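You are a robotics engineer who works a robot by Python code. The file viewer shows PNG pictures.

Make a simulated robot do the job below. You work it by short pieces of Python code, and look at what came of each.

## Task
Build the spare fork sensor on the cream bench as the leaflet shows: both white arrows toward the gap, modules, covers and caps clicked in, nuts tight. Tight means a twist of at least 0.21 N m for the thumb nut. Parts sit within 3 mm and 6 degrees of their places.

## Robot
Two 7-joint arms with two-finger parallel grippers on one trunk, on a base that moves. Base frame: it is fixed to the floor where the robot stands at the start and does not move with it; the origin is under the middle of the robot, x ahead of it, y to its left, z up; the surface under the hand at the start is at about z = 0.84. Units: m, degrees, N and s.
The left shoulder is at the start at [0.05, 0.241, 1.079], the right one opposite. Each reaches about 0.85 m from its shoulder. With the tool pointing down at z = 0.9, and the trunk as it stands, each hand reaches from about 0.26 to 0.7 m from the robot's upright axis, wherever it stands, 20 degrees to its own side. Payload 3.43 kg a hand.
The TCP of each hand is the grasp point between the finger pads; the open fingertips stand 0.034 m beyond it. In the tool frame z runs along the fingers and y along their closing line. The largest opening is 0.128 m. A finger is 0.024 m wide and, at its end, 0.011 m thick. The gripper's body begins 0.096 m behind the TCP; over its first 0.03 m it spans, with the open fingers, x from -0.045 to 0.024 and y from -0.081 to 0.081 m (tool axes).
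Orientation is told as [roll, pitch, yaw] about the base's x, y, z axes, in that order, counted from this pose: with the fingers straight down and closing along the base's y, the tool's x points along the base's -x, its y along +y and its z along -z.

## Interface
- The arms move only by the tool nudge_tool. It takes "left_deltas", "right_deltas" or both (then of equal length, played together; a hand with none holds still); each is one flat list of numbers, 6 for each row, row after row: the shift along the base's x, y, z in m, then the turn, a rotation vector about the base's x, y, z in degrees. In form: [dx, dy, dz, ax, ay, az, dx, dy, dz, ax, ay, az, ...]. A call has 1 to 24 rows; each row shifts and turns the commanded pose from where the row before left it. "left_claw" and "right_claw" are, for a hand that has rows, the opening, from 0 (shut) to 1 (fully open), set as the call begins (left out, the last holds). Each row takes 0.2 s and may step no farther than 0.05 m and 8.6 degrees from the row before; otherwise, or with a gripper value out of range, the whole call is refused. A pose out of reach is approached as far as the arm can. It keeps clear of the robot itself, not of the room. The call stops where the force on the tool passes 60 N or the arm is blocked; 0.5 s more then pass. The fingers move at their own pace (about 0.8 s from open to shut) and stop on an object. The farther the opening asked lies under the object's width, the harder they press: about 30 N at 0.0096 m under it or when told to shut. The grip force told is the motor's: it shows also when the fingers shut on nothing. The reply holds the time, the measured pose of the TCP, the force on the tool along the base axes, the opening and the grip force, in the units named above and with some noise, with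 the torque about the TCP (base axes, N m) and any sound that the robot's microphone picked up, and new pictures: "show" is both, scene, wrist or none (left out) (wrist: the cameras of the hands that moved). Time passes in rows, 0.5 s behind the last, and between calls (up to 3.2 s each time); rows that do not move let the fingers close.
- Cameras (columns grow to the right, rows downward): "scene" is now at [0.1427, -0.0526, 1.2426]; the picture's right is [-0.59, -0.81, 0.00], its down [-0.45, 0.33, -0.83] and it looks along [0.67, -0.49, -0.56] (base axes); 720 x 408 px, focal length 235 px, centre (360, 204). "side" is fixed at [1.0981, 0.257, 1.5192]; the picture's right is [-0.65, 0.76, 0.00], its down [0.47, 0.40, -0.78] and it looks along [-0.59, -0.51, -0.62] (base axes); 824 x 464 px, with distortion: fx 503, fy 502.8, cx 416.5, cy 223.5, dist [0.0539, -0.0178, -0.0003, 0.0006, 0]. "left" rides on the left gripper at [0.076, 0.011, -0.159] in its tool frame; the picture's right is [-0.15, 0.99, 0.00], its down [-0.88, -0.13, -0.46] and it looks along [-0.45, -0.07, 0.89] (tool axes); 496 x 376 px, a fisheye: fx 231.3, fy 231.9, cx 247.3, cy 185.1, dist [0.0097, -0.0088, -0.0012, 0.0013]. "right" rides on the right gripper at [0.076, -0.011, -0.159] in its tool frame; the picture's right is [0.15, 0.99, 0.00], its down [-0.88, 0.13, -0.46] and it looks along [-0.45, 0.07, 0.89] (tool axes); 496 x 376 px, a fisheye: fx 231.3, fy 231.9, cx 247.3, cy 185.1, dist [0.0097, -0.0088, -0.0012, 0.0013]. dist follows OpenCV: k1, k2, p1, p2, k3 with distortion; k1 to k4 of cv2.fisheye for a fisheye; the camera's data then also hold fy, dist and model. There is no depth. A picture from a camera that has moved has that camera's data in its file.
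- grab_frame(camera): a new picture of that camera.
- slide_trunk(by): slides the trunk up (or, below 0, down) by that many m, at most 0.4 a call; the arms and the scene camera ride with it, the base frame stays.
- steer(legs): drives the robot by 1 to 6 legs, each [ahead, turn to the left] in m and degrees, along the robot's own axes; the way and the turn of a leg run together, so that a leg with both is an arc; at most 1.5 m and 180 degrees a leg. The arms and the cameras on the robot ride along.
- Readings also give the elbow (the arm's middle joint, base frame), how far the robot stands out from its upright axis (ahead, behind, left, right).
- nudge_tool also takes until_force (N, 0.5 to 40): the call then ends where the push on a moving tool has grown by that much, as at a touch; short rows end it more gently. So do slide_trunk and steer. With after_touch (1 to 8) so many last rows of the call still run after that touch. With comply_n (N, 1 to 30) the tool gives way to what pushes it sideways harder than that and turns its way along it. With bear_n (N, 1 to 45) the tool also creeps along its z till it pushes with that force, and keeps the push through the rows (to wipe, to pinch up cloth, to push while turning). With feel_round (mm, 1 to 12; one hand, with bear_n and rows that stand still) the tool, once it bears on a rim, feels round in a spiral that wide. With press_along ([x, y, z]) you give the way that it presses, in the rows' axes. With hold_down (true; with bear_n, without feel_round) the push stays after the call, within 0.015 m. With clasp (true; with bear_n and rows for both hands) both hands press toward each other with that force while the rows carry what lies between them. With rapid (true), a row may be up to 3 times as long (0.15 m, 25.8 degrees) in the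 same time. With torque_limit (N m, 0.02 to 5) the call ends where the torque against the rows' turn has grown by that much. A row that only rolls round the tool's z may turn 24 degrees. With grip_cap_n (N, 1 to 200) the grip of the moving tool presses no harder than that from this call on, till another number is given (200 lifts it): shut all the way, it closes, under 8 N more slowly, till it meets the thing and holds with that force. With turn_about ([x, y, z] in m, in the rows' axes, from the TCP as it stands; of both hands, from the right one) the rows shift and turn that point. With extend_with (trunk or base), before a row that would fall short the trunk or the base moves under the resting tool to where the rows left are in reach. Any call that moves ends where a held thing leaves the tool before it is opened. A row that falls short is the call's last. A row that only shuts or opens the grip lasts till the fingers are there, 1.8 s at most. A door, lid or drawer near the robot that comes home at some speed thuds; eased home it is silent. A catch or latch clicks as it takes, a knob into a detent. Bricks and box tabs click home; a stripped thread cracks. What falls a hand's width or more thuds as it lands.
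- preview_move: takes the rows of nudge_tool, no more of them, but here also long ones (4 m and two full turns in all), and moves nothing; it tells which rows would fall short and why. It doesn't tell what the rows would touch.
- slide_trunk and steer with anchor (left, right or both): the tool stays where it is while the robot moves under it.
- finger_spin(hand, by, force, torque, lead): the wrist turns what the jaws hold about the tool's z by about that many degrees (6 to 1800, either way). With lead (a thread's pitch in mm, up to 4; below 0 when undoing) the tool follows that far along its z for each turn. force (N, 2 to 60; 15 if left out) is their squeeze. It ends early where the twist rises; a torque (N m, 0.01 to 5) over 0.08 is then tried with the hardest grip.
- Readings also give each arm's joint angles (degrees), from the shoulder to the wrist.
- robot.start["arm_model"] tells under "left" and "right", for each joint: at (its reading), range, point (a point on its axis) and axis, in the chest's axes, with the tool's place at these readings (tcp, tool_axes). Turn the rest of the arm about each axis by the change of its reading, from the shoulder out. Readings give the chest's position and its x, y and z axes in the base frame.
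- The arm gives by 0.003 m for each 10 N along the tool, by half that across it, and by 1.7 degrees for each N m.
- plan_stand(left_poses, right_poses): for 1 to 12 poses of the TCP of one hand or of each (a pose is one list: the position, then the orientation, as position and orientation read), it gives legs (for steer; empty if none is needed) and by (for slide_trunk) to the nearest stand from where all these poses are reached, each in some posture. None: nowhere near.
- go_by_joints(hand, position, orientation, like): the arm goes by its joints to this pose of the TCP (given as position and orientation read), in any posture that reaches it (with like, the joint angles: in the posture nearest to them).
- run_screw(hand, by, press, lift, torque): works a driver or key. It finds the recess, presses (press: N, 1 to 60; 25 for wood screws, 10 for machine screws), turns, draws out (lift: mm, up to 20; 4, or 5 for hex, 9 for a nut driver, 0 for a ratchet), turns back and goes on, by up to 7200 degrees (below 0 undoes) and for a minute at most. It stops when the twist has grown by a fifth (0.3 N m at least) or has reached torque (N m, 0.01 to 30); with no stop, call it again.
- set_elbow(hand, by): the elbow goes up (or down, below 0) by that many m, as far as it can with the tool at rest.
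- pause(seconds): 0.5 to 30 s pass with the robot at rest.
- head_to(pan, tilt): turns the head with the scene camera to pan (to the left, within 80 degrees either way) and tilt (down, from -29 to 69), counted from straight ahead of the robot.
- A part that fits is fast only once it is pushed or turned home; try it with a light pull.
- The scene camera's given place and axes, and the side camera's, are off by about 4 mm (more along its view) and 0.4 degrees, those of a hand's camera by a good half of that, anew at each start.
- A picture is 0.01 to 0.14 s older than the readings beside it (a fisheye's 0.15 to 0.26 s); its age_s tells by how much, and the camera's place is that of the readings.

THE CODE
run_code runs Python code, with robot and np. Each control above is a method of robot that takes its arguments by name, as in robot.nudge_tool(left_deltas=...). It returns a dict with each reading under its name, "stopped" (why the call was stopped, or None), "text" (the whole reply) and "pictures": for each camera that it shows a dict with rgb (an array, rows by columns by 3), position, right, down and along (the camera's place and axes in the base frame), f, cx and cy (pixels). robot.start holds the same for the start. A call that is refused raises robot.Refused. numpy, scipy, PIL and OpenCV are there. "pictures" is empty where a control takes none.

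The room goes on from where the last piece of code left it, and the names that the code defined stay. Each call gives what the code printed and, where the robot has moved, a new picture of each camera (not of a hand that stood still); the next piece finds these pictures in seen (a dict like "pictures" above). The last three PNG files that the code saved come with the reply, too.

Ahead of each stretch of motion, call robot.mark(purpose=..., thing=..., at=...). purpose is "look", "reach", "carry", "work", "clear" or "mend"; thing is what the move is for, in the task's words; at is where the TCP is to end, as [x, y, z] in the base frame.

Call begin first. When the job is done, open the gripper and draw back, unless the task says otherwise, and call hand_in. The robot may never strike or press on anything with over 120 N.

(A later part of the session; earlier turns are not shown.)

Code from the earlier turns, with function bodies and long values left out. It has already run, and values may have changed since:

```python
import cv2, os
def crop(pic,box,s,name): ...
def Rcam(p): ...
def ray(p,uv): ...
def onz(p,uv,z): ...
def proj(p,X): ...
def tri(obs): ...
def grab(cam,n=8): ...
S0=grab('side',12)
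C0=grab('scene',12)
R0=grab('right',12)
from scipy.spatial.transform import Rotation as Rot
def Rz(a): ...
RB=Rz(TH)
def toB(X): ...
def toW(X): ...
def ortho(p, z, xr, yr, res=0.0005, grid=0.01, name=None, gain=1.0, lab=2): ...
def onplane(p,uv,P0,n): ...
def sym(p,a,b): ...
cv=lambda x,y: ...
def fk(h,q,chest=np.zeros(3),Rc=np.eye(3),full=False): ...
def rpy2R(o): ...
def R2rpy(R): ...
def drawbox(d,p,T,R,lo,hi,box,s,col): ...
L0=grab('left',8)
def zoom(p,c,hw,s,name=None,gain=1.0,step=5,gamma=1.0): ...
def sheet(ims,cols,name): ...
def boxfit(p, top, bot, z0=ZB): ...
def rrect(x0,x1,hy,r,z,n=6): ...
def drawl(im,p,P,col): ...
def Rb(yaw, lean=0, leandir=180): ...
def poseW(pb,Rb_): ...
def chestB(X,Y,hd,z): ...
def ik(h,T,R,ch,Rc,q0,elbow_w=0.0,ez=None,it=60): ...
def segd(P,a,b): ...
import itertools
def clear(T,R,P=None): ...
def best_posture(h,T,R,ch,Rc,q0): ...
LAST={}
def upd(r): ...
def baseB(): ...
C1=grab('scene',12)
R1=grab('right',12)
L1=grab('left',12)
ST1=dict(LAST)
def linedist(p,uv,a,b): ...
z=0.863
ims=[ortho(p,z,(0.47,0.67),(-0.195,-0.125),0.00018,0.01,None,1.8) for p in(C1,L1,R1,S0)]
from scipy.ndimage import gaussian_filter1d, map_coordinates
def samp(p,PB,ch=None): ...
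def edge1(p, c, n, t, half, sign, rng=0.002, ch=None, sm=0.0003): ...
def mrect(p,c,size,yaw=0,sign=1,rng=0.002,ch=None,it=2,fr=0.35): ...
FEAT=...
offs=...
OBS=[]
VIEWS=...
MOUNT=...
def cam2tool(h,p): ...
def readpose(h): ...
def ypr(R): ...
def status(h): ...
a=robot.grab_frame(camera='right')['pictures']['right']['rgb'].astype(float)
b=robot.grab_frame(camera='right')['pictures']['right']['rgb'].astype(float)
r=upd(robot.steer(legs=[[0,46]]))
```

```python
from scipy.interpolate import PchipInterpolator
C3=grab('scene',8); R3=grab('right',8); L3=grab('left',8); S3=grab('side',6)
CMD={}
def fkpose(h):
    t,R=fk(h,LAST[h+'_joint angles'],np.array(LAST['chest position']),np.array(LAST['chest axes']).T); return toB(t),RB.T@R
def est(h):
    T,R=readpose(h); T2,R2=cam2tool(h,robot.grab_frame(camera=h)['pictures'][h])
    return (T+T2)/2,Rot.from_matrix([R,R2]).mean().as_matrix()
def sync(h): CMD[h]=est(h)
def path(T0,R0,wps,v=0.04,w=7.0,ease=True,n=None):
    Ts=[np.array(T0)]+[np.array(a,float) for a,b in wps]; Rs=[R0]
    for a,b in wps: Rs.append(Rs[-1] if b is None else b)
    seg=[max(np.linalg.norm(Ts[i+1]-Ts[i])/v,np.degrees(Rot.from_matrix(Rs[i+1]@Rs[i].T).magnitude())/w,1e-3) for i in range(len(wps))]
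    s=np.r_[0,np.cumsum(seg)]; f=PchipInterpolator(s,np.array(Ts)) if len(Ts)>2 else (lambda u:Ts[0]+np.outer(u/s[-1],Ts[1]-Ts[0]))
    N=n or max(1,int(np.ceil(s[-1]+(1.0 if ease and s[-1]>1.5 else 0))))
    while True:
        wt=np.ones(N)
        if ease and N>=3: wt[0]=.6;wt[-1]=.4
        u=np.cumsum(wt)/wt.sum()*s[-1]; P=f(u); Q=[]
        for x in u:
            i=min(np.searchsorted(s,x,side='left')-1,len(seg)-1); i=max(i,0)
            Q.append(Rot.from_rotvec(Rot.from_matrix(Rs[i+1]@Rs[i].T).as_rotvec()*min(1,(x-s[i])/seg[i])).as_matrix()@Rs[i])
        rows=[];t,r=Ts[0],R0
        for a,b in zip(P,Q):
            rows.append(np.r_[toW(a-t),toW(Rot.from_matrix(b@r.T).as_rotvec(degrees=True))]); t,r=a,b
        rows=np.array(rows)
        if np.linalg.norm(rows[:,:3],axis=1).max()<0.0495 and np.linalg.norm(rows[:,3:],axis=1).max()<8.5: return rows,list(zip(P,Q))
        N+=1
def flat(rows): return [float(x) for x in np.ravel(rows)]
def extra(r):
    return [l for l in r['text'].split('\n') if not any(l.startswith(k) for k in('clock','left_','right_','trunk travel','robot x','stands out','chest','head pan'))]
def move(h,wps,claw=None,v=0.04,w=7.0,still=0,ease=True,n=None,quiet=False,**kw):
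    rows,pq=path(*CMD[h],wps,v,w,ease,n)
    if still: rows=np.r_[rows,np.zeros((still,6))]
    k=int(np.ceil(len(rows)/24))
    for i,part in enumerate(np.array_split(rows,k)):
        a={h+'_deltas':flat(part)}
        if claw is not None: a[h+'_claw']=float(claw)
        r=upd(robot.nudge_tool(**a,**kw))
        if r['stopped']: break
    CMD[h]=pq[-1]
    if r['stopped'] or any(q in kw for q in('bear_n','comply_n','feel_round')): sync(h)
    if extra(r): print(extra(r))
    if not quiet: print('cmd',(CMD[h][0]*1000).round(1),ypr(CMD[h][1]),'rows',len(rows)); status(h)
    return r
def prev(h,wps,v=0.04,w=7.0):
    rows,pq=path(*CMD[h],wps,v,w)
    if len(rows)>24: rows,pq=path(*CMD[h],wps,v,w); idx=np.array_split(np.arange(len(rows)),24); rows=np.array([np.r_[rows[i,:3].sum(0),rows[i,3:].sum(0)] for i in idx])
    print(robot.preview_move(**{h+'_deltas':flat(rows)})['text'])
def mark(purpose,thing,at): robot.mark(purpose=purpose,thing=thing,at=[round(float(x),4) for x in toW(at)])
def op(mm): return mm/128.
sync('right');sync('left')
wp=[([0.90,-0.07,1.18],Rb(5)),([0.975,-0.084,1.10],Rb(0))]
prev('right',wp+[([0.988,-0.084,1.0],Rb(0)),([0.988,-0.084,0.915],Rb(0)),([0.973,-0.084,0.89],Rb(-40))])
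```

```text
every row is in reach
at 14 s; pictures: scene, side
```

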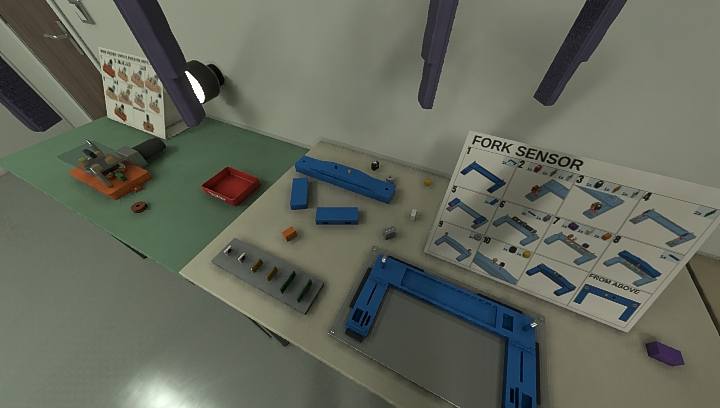

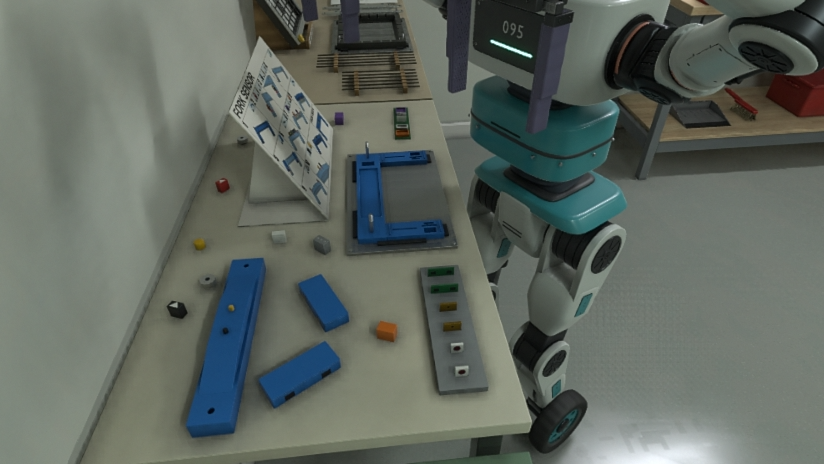

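```python
mark('reach','red module',[0.973,-0.084,0.89])
r=move('right',[([0.90,-0.07,1.185],Rb(6)),([0.965,-0.084,1.135],Rb(0))],claw=op(46))
R4=grab('right',10); ST4=dict(LAST)
zoom(R4,(248,150),(248,150),3,'a.png',1.5,20)
```

```text
["right joints allow a turn about the tool's z of: [320.0, -20.0]", 'stops so far: 1']
cmd [ 965.  -84. 1135.] [ 0.  0. -0.] rows 10
right read [ 964.2  -82.  1130.8] [0.3 0.1 0.3] cam [ 964.5  -81.2 1132.2] [0.21 0.14 0.28] w 46.2 grip 0.0 F [-0.1  0.  -0.2] M [-0.01 -0.02 -0.04] q [115.3, 39.7, -116.3, 43.1, -69.7, 97.6, -148.9] elb [ 0.703 -0.225  1.323]
at 17 s; pictures: scene, right, side, a.png
```

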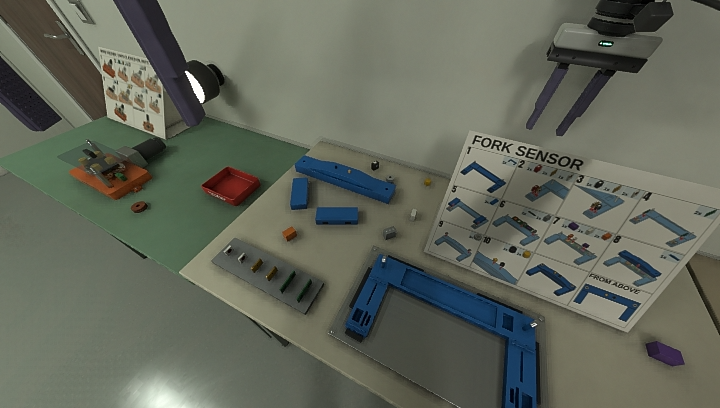

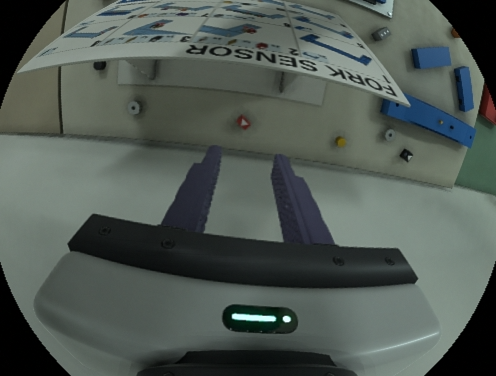

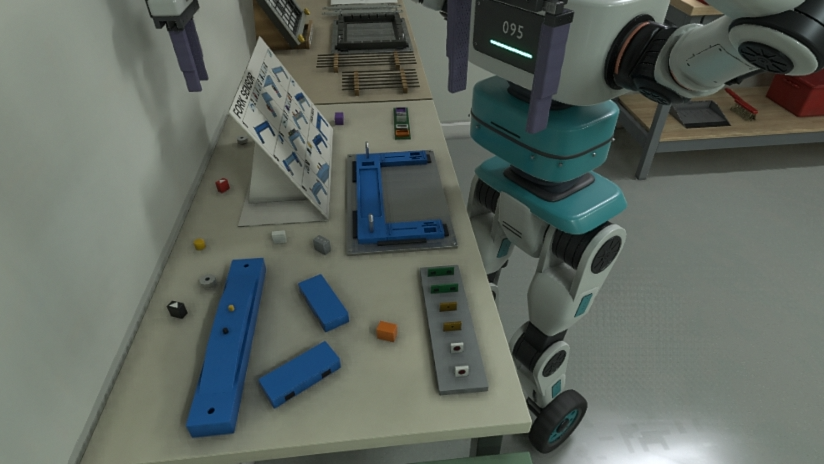

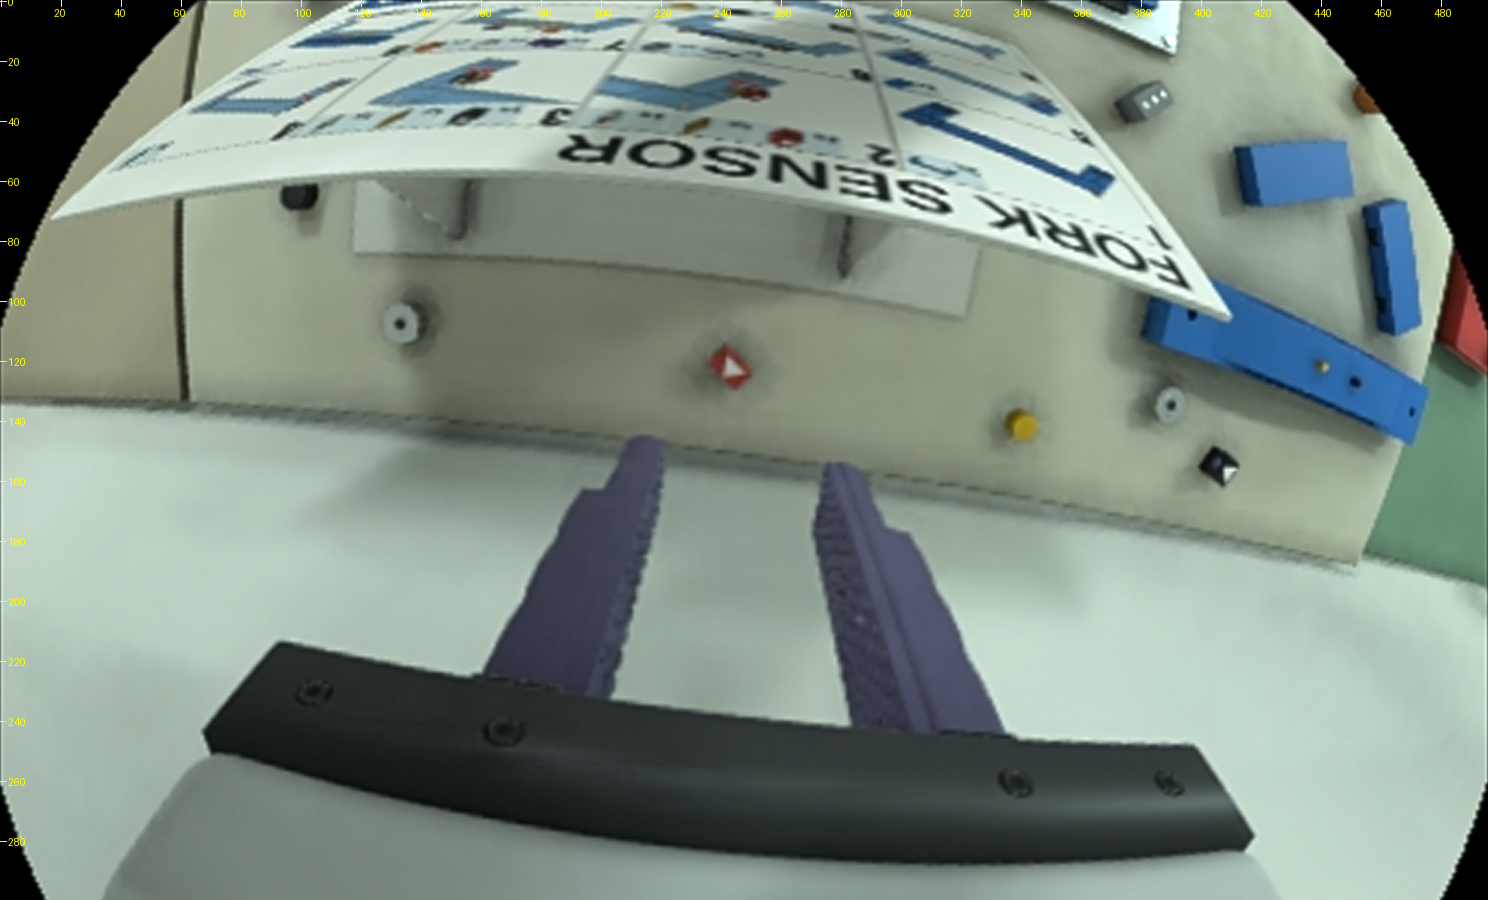

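```python
C4=grab('scene',8); S4=grab('side',6)
sheet([zoom(R4,(405,103),12,16,gain=1.4),zoom(R4,(22,70),12,16,gain=1.4),zoom(R4,(243,122),12,16,gain=1.4),zoom(R3,(175,208),12,16,gain=1.4),zoom(R3,(27,92),12,16,gain=1.4),zoom(L3,(68,238),12,16,gain=1.4),zoom(C4,(470,135),12,16,gain=1.4),zoom(S4,(232,113),12,16,gain=1.4),zoom(S4,(260,40),12,16,gain=1.4)],3,'a.png')
zoom(C4,(600,70),(90,70),7,'b.png',1.6,10)
print('back edge',toB(onz(R4,[(62,133.5),(150,139),(250,152),(350,168),(452,186)],0.841)))
print('red',toB(onz(R4,(243.2,122),0.866)),'nut2',toB(onz(R4,(133,107.5),0.856)),'cap',toB(onz(R4,(99,65),0.856)),'yellow',toB(onz(R4,(340.5,141.5),0.856)),'nut1',toB(onz(R4,(390,135),0.856)),'black',toB(onz(R4,(408,156),0.866)))
print('base plate',toB(onz(R4,[(118,84),(321.5,105)],0.843)))
```

```text
back edge [[ 1.0423 -0.534   0.841 ]
 [ 1.0381 -0.2768  0.841 ]
 [ 1.0393 -0.0625  0.841 ]
 [ 1.0377  0.1659  0.841 ]
 [ 1.0251  0.5573  0.841 ]]
red [ 0.9745 -0.0859  0.866 ] nut2 [ 0.9699 -0.3107  0.856 ] cap [ 0.8814 -0.3995  0.856 ] yellow [0.9799 0.1162 0.856 ] nut1 [0.9392 0.2329 0.856 ] black [0.9723 0.2976 0.866 ]
base plate [[ 0.9235 -0.3559  0.843 ]
 [ 0.9171  0.0613  0.843 ]]
at 17 s; pictures: a.png, b.png
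```

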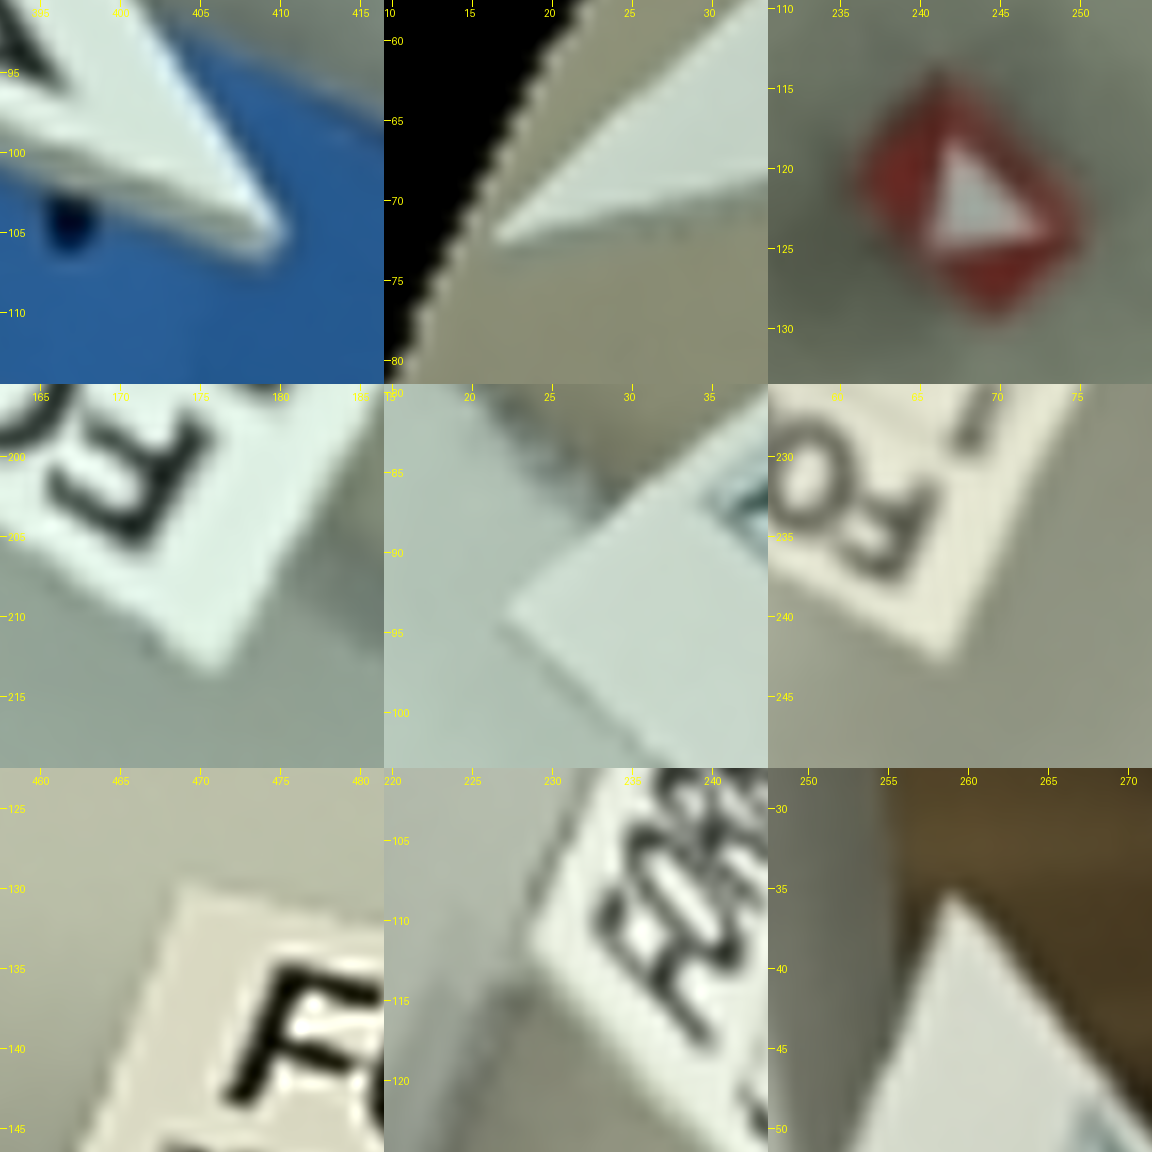

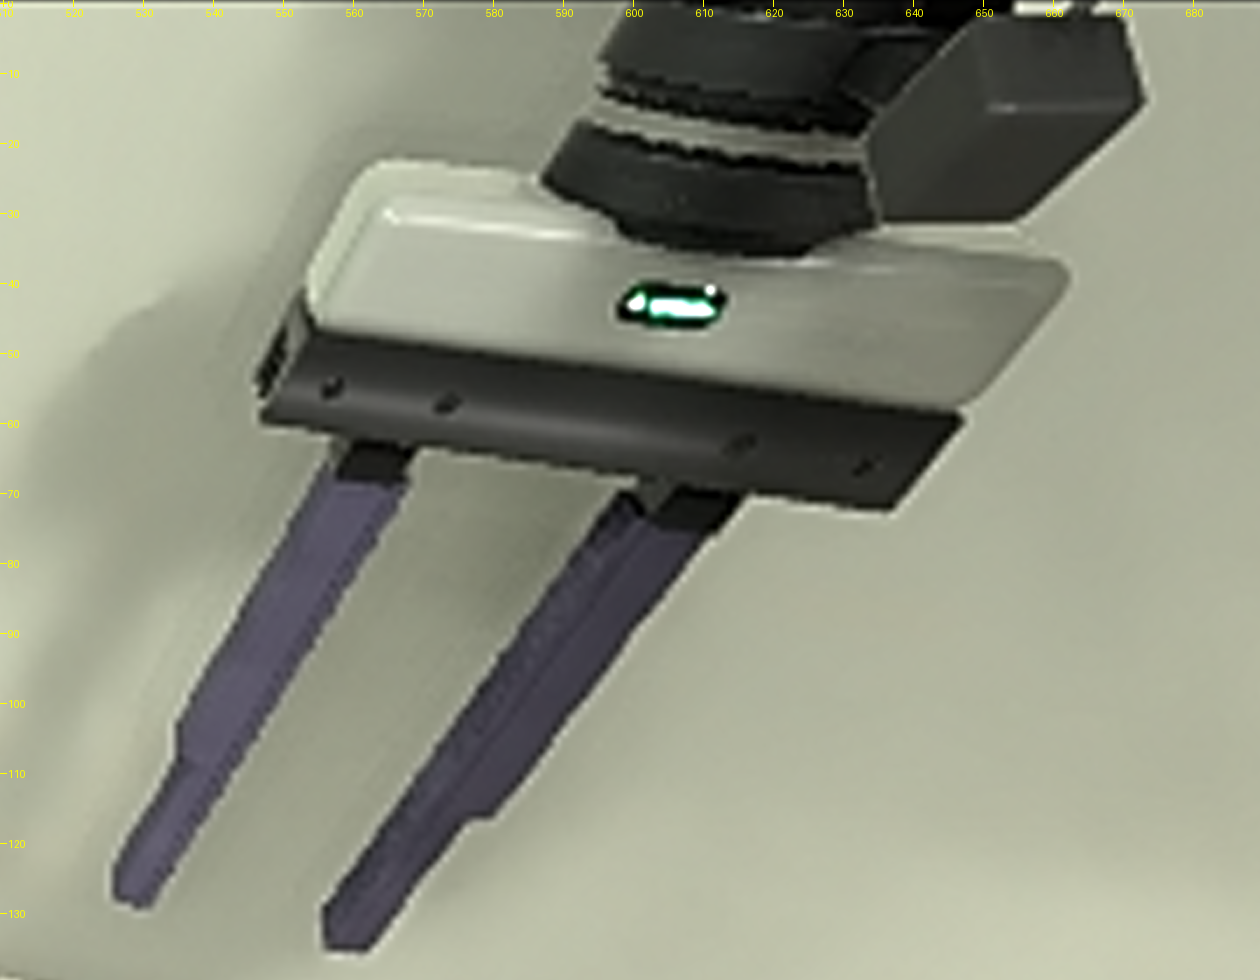

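```python
X,e=tri([(R4,(410.5,105)),(R3,(176.2,214)),(L3,(66.8,243.3)),(C4,(469,129.3))]); print('TL',toB(X),e)
X,e=tri([(R4,(16,72.3)),(R3,(21.8,93.8)),(S4,(259,35))]); print('TR',toB(X),e)
for uv in[(409,107),(250,66.5),(200,60.5),(16,73)]: print('top back edge',toB(onz(R4,uv,1.104)))
zoom(R4,(243,65),(40,12),14,'a.png',1.4)
T,R=cam2tool('right',R4)
for uv in[(650.5,15),(673,14),(655,31),(635,31.5)]:
    print([((onplane(C4,uv,toW(T+R@[x,0,0]),toW(R[:,0]))@RB-T)@R).round(3) for x in(0.09,0.1)])
print('rail',[((onplane(C4,uv,toW(T+R@[0.024,0,0]),toW(R[:,0]))@RB-T)@R).round(3) for uv in[(546.5,59.5),(637,72.5),(662,38),(565,30)]])
```

```text
TL [0.8766 0.0592 1.1062] [array([-0.59,  0.17]), array([0.96, 0.93]), array([ 0.06, -0.65]), array([ 0.96, -0.41])]
TR [ 0.8797 -0.3599  1.1052] [array([-0.95, -0.74]), array([0.17, 0.02]), array([-0.43,  0.4 ])]
top back edge [0.8785 0.0605 1.104 ]
top back edge [ 0.8811 -0.0915  1.104 ]
top back edge [ 0.881 -0.131  1.104]
top back edge [ 0.8816 -0.3593  1.104 ]
[array([ 0.09 , -0.013, -0.173]), array([ 0.1  , -0.009, -0.174])]
[array([ 0.09 , -0.033, -0.176]), array([ 0.1  , -0.029, -0.177])]
[array([ 0.09 , -0.029, -0.158]), array([ 0.1  , -0.025, -0.159])]
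[array([ 0.09 , -0.009, -0.156]), array([ 0.1  , -0.006, -0.157])]
rail [array([ 0.024,  0.061, -0.096]), array([ 0.024, -0.069, -0.095]), array([ 0.024, -0.066, -0.141]), array([ 0.024,  0.057, -0.139])]
at 17 s; pictures: a.png
```

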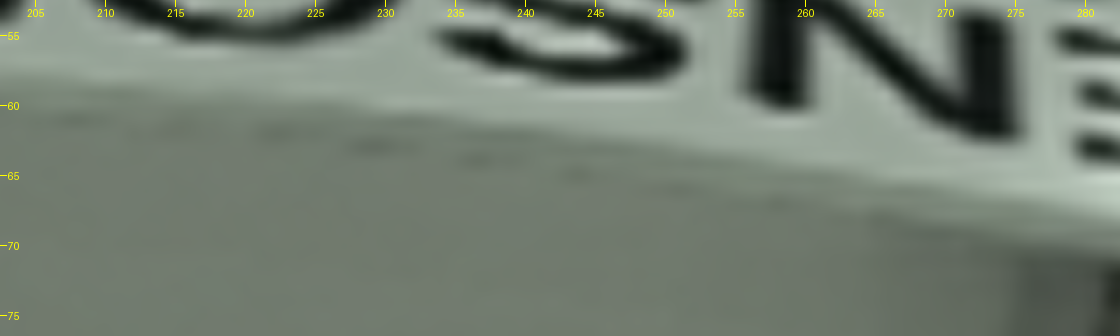

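```python
LP=[]
for y in np.arange(-0.36,0.063,0.004):
    for s in np.linspace(0,1,80): LP.append([0.729+0.152*s,y,0.843+0.262*s])
for y in (-0.024,-0.276):
    for s in np.linspace(0,1,50): LP.append([0.909-0.06*s,y,0.844+0.21*s])
LP=np.array(LP)
def clear(h,T,R,P=None):
    out={}; L=(LP-T)@R
    def bx(L,lo,hi): return round(1000*np.linalg.norm(np.maximum(np.maximum(np.array(lo)-L,L-np.array(hi)),0),axis=1).min())
    for k,(lo,hi) in {'body':((-.024,-.067,-.16),(.024,.067,-.096)),'motor':((-.045,-.02,-.147),(0,.02,-.096))}.items():
        C=np.array(list(itertools.product(*zip(lo,hi))))@R.T+T
        out[k]=(bx(L,lo,hi),round((1.038-C[:,0].max())*1000))
    out['cam']=bx((L-MOUNT[h][0])@MOUNT[h][1].T,(-.013,-.013,-.027),(.013,.013,0))
    w=T-R[:,2]*0.236; out['wrist']=round(1000*segd(LP,T-R[:,2]*.16,w))
    if P is not None: out['forearm']=round(1000*segd(LP,P[3],P[5]))
    return out
def armpts(h,q=None):
    t,R,P,A=fk(h,LAST[h+'_joint angles'] if q is None else q,np.array(LAST['chest position']),np.array(LAST['chest axes']).T,True); return toB(P)
def predict(h,wps):
    q=np.array(LAST[h+'_joint angles']); ch=toB(LAST['chest position']);Rc=RB.T@np.array(LAST['chest axes']).T
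    for T,R in wps:
        q,e=ik(h,np.array(T),R,ch,Rc,q); P=fk(h,q,ch,Rc,True)[2]; print(np.round(T,3),q.round(),round(e,1),P[3].round(3),clear(h,np.array(T),R,P))
sync('right')
r=move('right',[([0.988,-0.085,1.08],Rb(0)),([0.991,-0.085,0.975],Rb(0))])
R5=grab('right',10); ST5=dict(LAST)
predict('right',[([0.991,-0.085,z],Rb(0)) for z in(0.975,0.94,0.925,0.91)]+[([0.983,-0.085,0.906],Rb(-20)),([0.974,-0.085,0.904],Rb(-40)),([0.974,-0.085,0.888],Rb(-40))])
zoom(R5,(248,110),(200,110),4,'a.png',1.5,20)
```

```text
["right joints allow a turn about the tool's z of: [330.0, -20.0]", 'stops so far: 1']
cmd [991. -85. 975.] [0. 0. 0.] rows 6
right read [991.5 -86.2 977.8] [-0.2 -0.1 -0.2] cam [990.7 -86.5 978.1] [-0.21 -0.26 -0.23] w 46.2 grip 0.0 F [-0.3  0.6 -0.5] M [0.01 0.02 0.01] q [97.6, 39.3, -114.9, 39.2, -70.9, 82.2, -151.5] elb [ 0.717 -0.208  1.248]
[ 0.991 -0.085  0.975] [  97.   39. -115.   39.  -71.   82. -152.] 0.0 [ 0.719 -0.209  1.247] {'body': (86, 23), 'motor': (110, 2), 'cam': 31, 'wrist': 114, 'forearm': 119}
[ 0.991 -0.085  0.94 ] [  93.   39. -115.   37.  -70.   78. -153.] 0.0 [ 0.72  -0.205  1.229] {'body': (86, 23), 'motor': (111, 2), 'cam': 13, 'wrist': 110, 'forearm': 91}
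[ 0.991 -0.085  0.925] [  91.   38. -114.   36.  -70.   77. -153.] 0.0 [ 0.721 -0.202  1.222] {'body': (88, 23), 'motor': (115, 2), 'cam': 9, 'wrist': 110, 'forearm': 79}
[ 0.991 -0.085  0.91 ] [  89.   37. -114.   35.  -70.   76. -154.] 0.0 [ 0.721 -0.198  1.213] {'body': (93, 23), 'motor': (120, 2), 'cam': 16, 'wrist': 110, 'forearm': 66}
[ 0.983 -0.085  0.906] [  91.   39. -116.   40.  -70.   74. -131.] 0.0 [ 0.72  -0.209  1.218] {'body': (68, 10), 'motor': (108, 6), 'cam': 12, 'wrist': 102, 'forearm': 64}
[ 0.974 -0.085  0.904] [  92.   41. -118.   46.  -70.   72. -108.] 0.0 [ 0.719 -0.22   1.224] {'body': (48, 3), 'motor': (96, 17), 'cam': 13, 'wrist': 93, 'forearm': 62}
[ 0.974 -0.085  0.888] [  90.   41. -118.   44.  -69.   71. -109.] 0.0 [ 0.719 -0.216  1.215] {'body': (56, 3), 'motor': (104, 17), 'cam': 21, 'wrist': 93, 'forearm': 49}
at 18 s; pictures: scene, right, side, a.png
```

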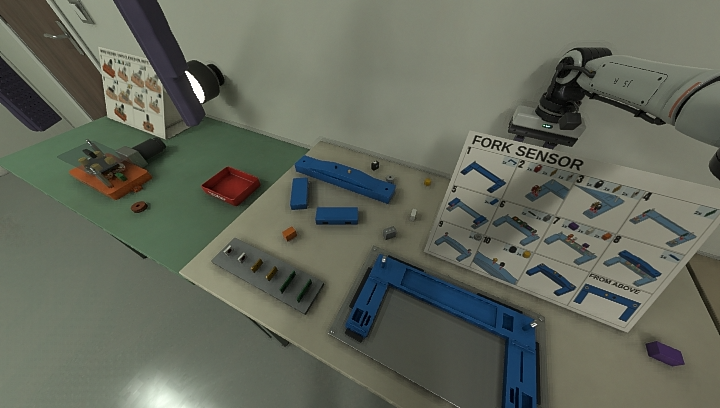

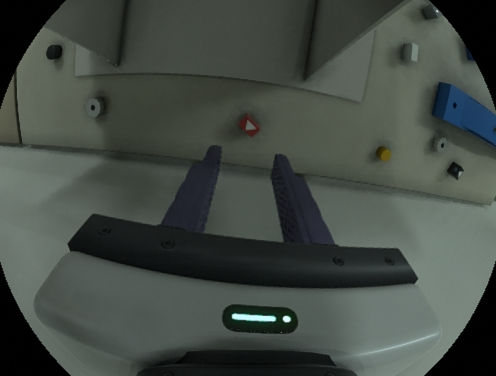

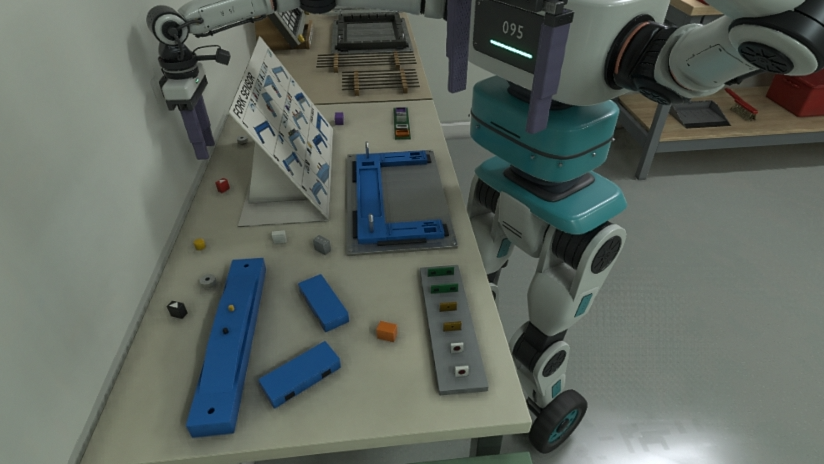

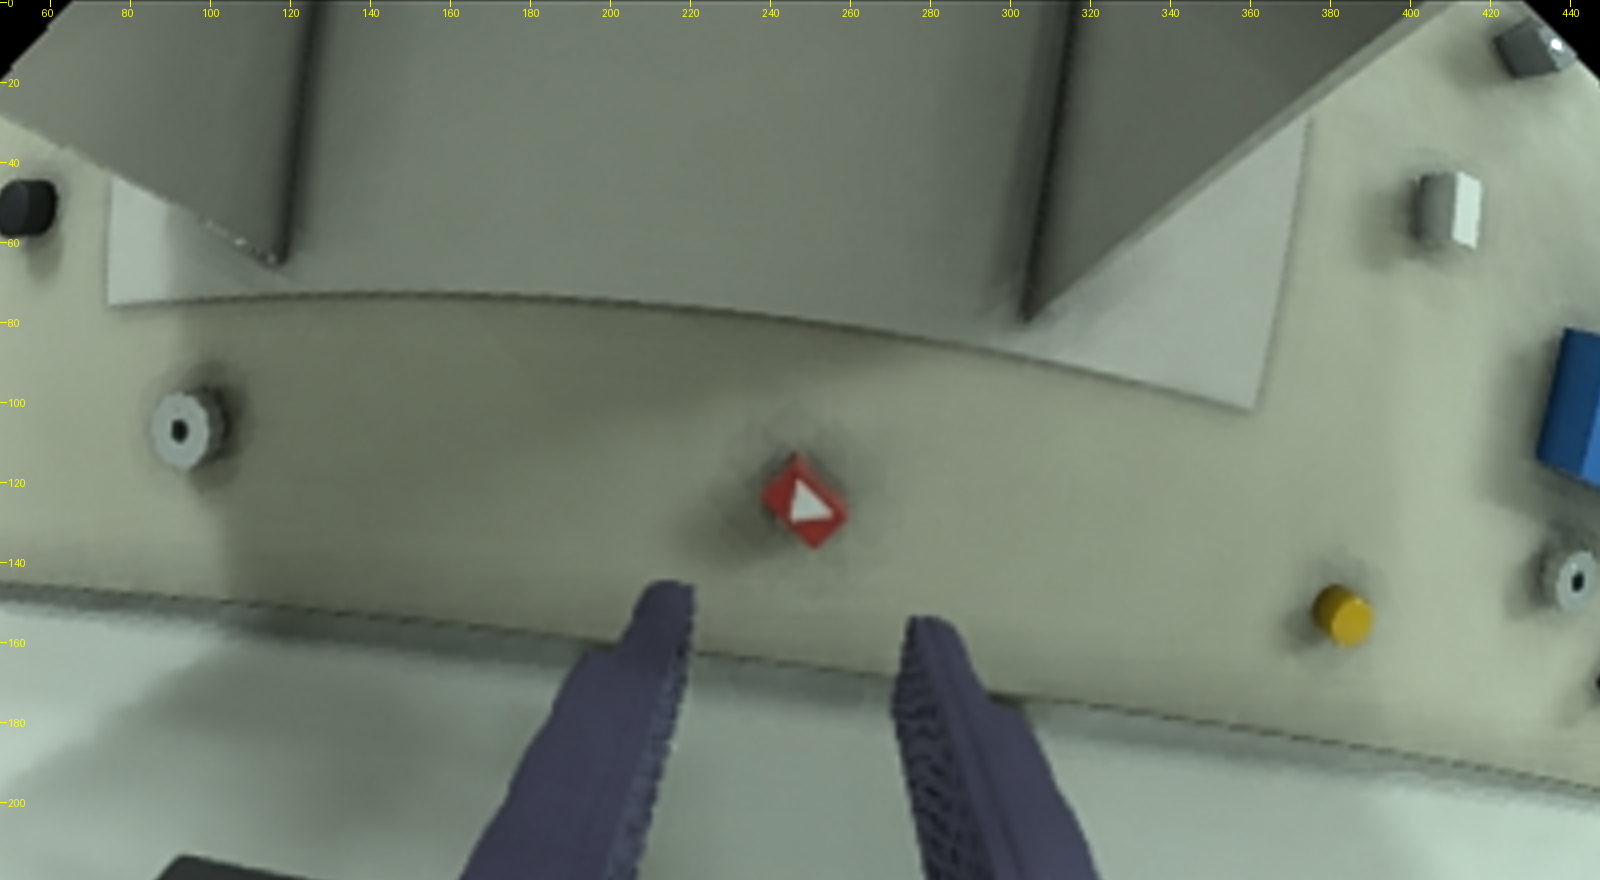

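```python
sync('right')
sheet([ortho(p,0.866,(0.955,0.995),(-0.105,-0.065),0.00006,0.005,None,1.8,1) for p in(R4,R5)],2,'a.png')
def tipview(p,h,w,hw=22,s=16,gain=2.0):
    T,R=cam2tool(h,p); ims=[]
    for sg in(-1,1):
        c=proj(p,toW(T+R@[0,sg*(w/2+0.003),0.026])); im=zoom(p,c,hw,s,None,gain)
        for yy in(w/2,):
            drawl(im,p,toW(np.array([[.012,sg*yy,0],[.012,sg*yy,.034],[-.012,sg*yy,.034],[-.012,sg*yy,0]])@R.T+T),'yellow')
        drawl(im,p,toW(np.array([[.012,sg*w/2,.034],[.012,sg*(w/2+.011),.034],[.012,sg*(w/2+.011),0]])@R.T+T),'cyan')
        ims.append(im)
    return ims
sheet(tipview(R5,'right',0.0462)+tipview(R1,'right',0.128),2,'b.png')
```

```text
at 18 s; pictures: a.png, b.png
```

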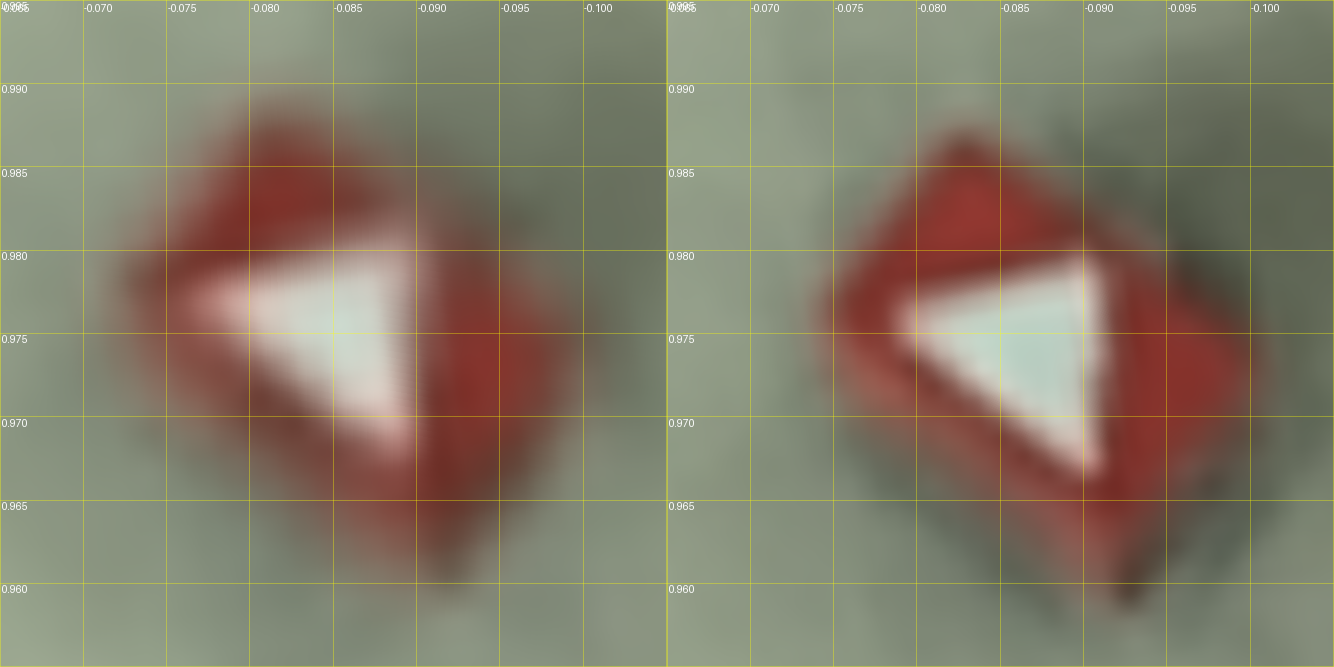

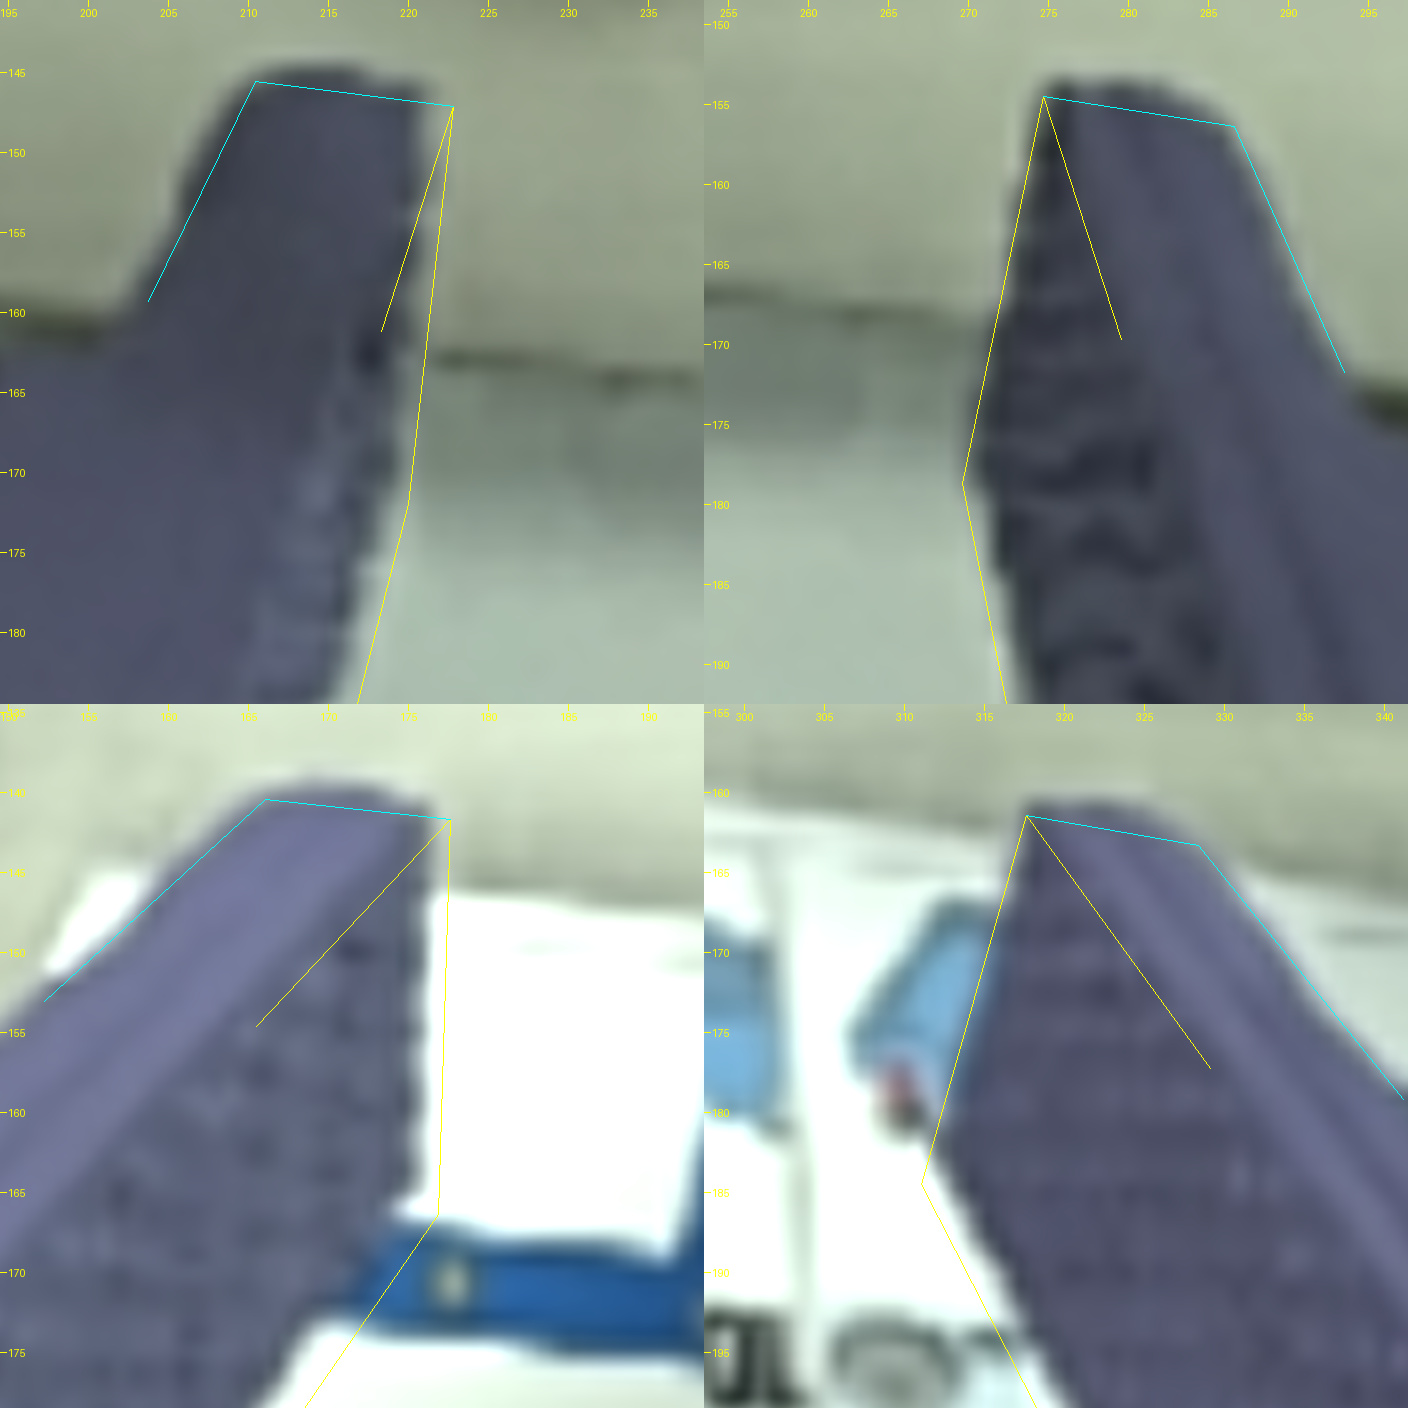

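```python
r=move('right',[([0.9915,-0.0865,0.93],Rb(0)),([0.990,-0.0865,0.914],Rb(-4)),([0.984,-0.0865,0.907],Rb(-20)),([0.975,-0.0865,0.905],Rb(-38))],v=0.02,w=6,until_force=4)
print(r['stopped'])
R6=grab('right',10); ST6=dict(LAST)
print(clear('right',*est('right'),armpts('right')))
ortho(R6,0.866,(0.945,1.005),(-0.115,-0.055),0.00006,0.005,'a.png',2.0,1)
S6=grab('side',6); zoom(S6,(230,100),(100,100),6,'b.png',1.3,20)
```

```text
["right joints allow a turn about the tool's z of: [290.0, -60.0]", 'stops so far: 1']
cmd [975.  -86.5 905. ] [  0.   0. -38.] rows 10
right read [974.5 -86.9 906.5] [  0.   0. -38.] cam [975.7 -86.7 907. ] [ -0.03  -0.03 -37.99] w 46.2 grip 0.0 F [ 0.5 -1.1  0.2] M [ 0.01 -0.01  0.  ] q [92.7, 41.1, -119.4, 44.9, -68.3, 72.4, -111.1] elb [ 0.718 -0.219  1.227]
None
{'body': (49, 3), 'motor': (96, 15), 'cam': 11, 'wrist': 94, 'forearm': 65}
at 22 s; pictures: scene, right, side, a.png, b.png
```

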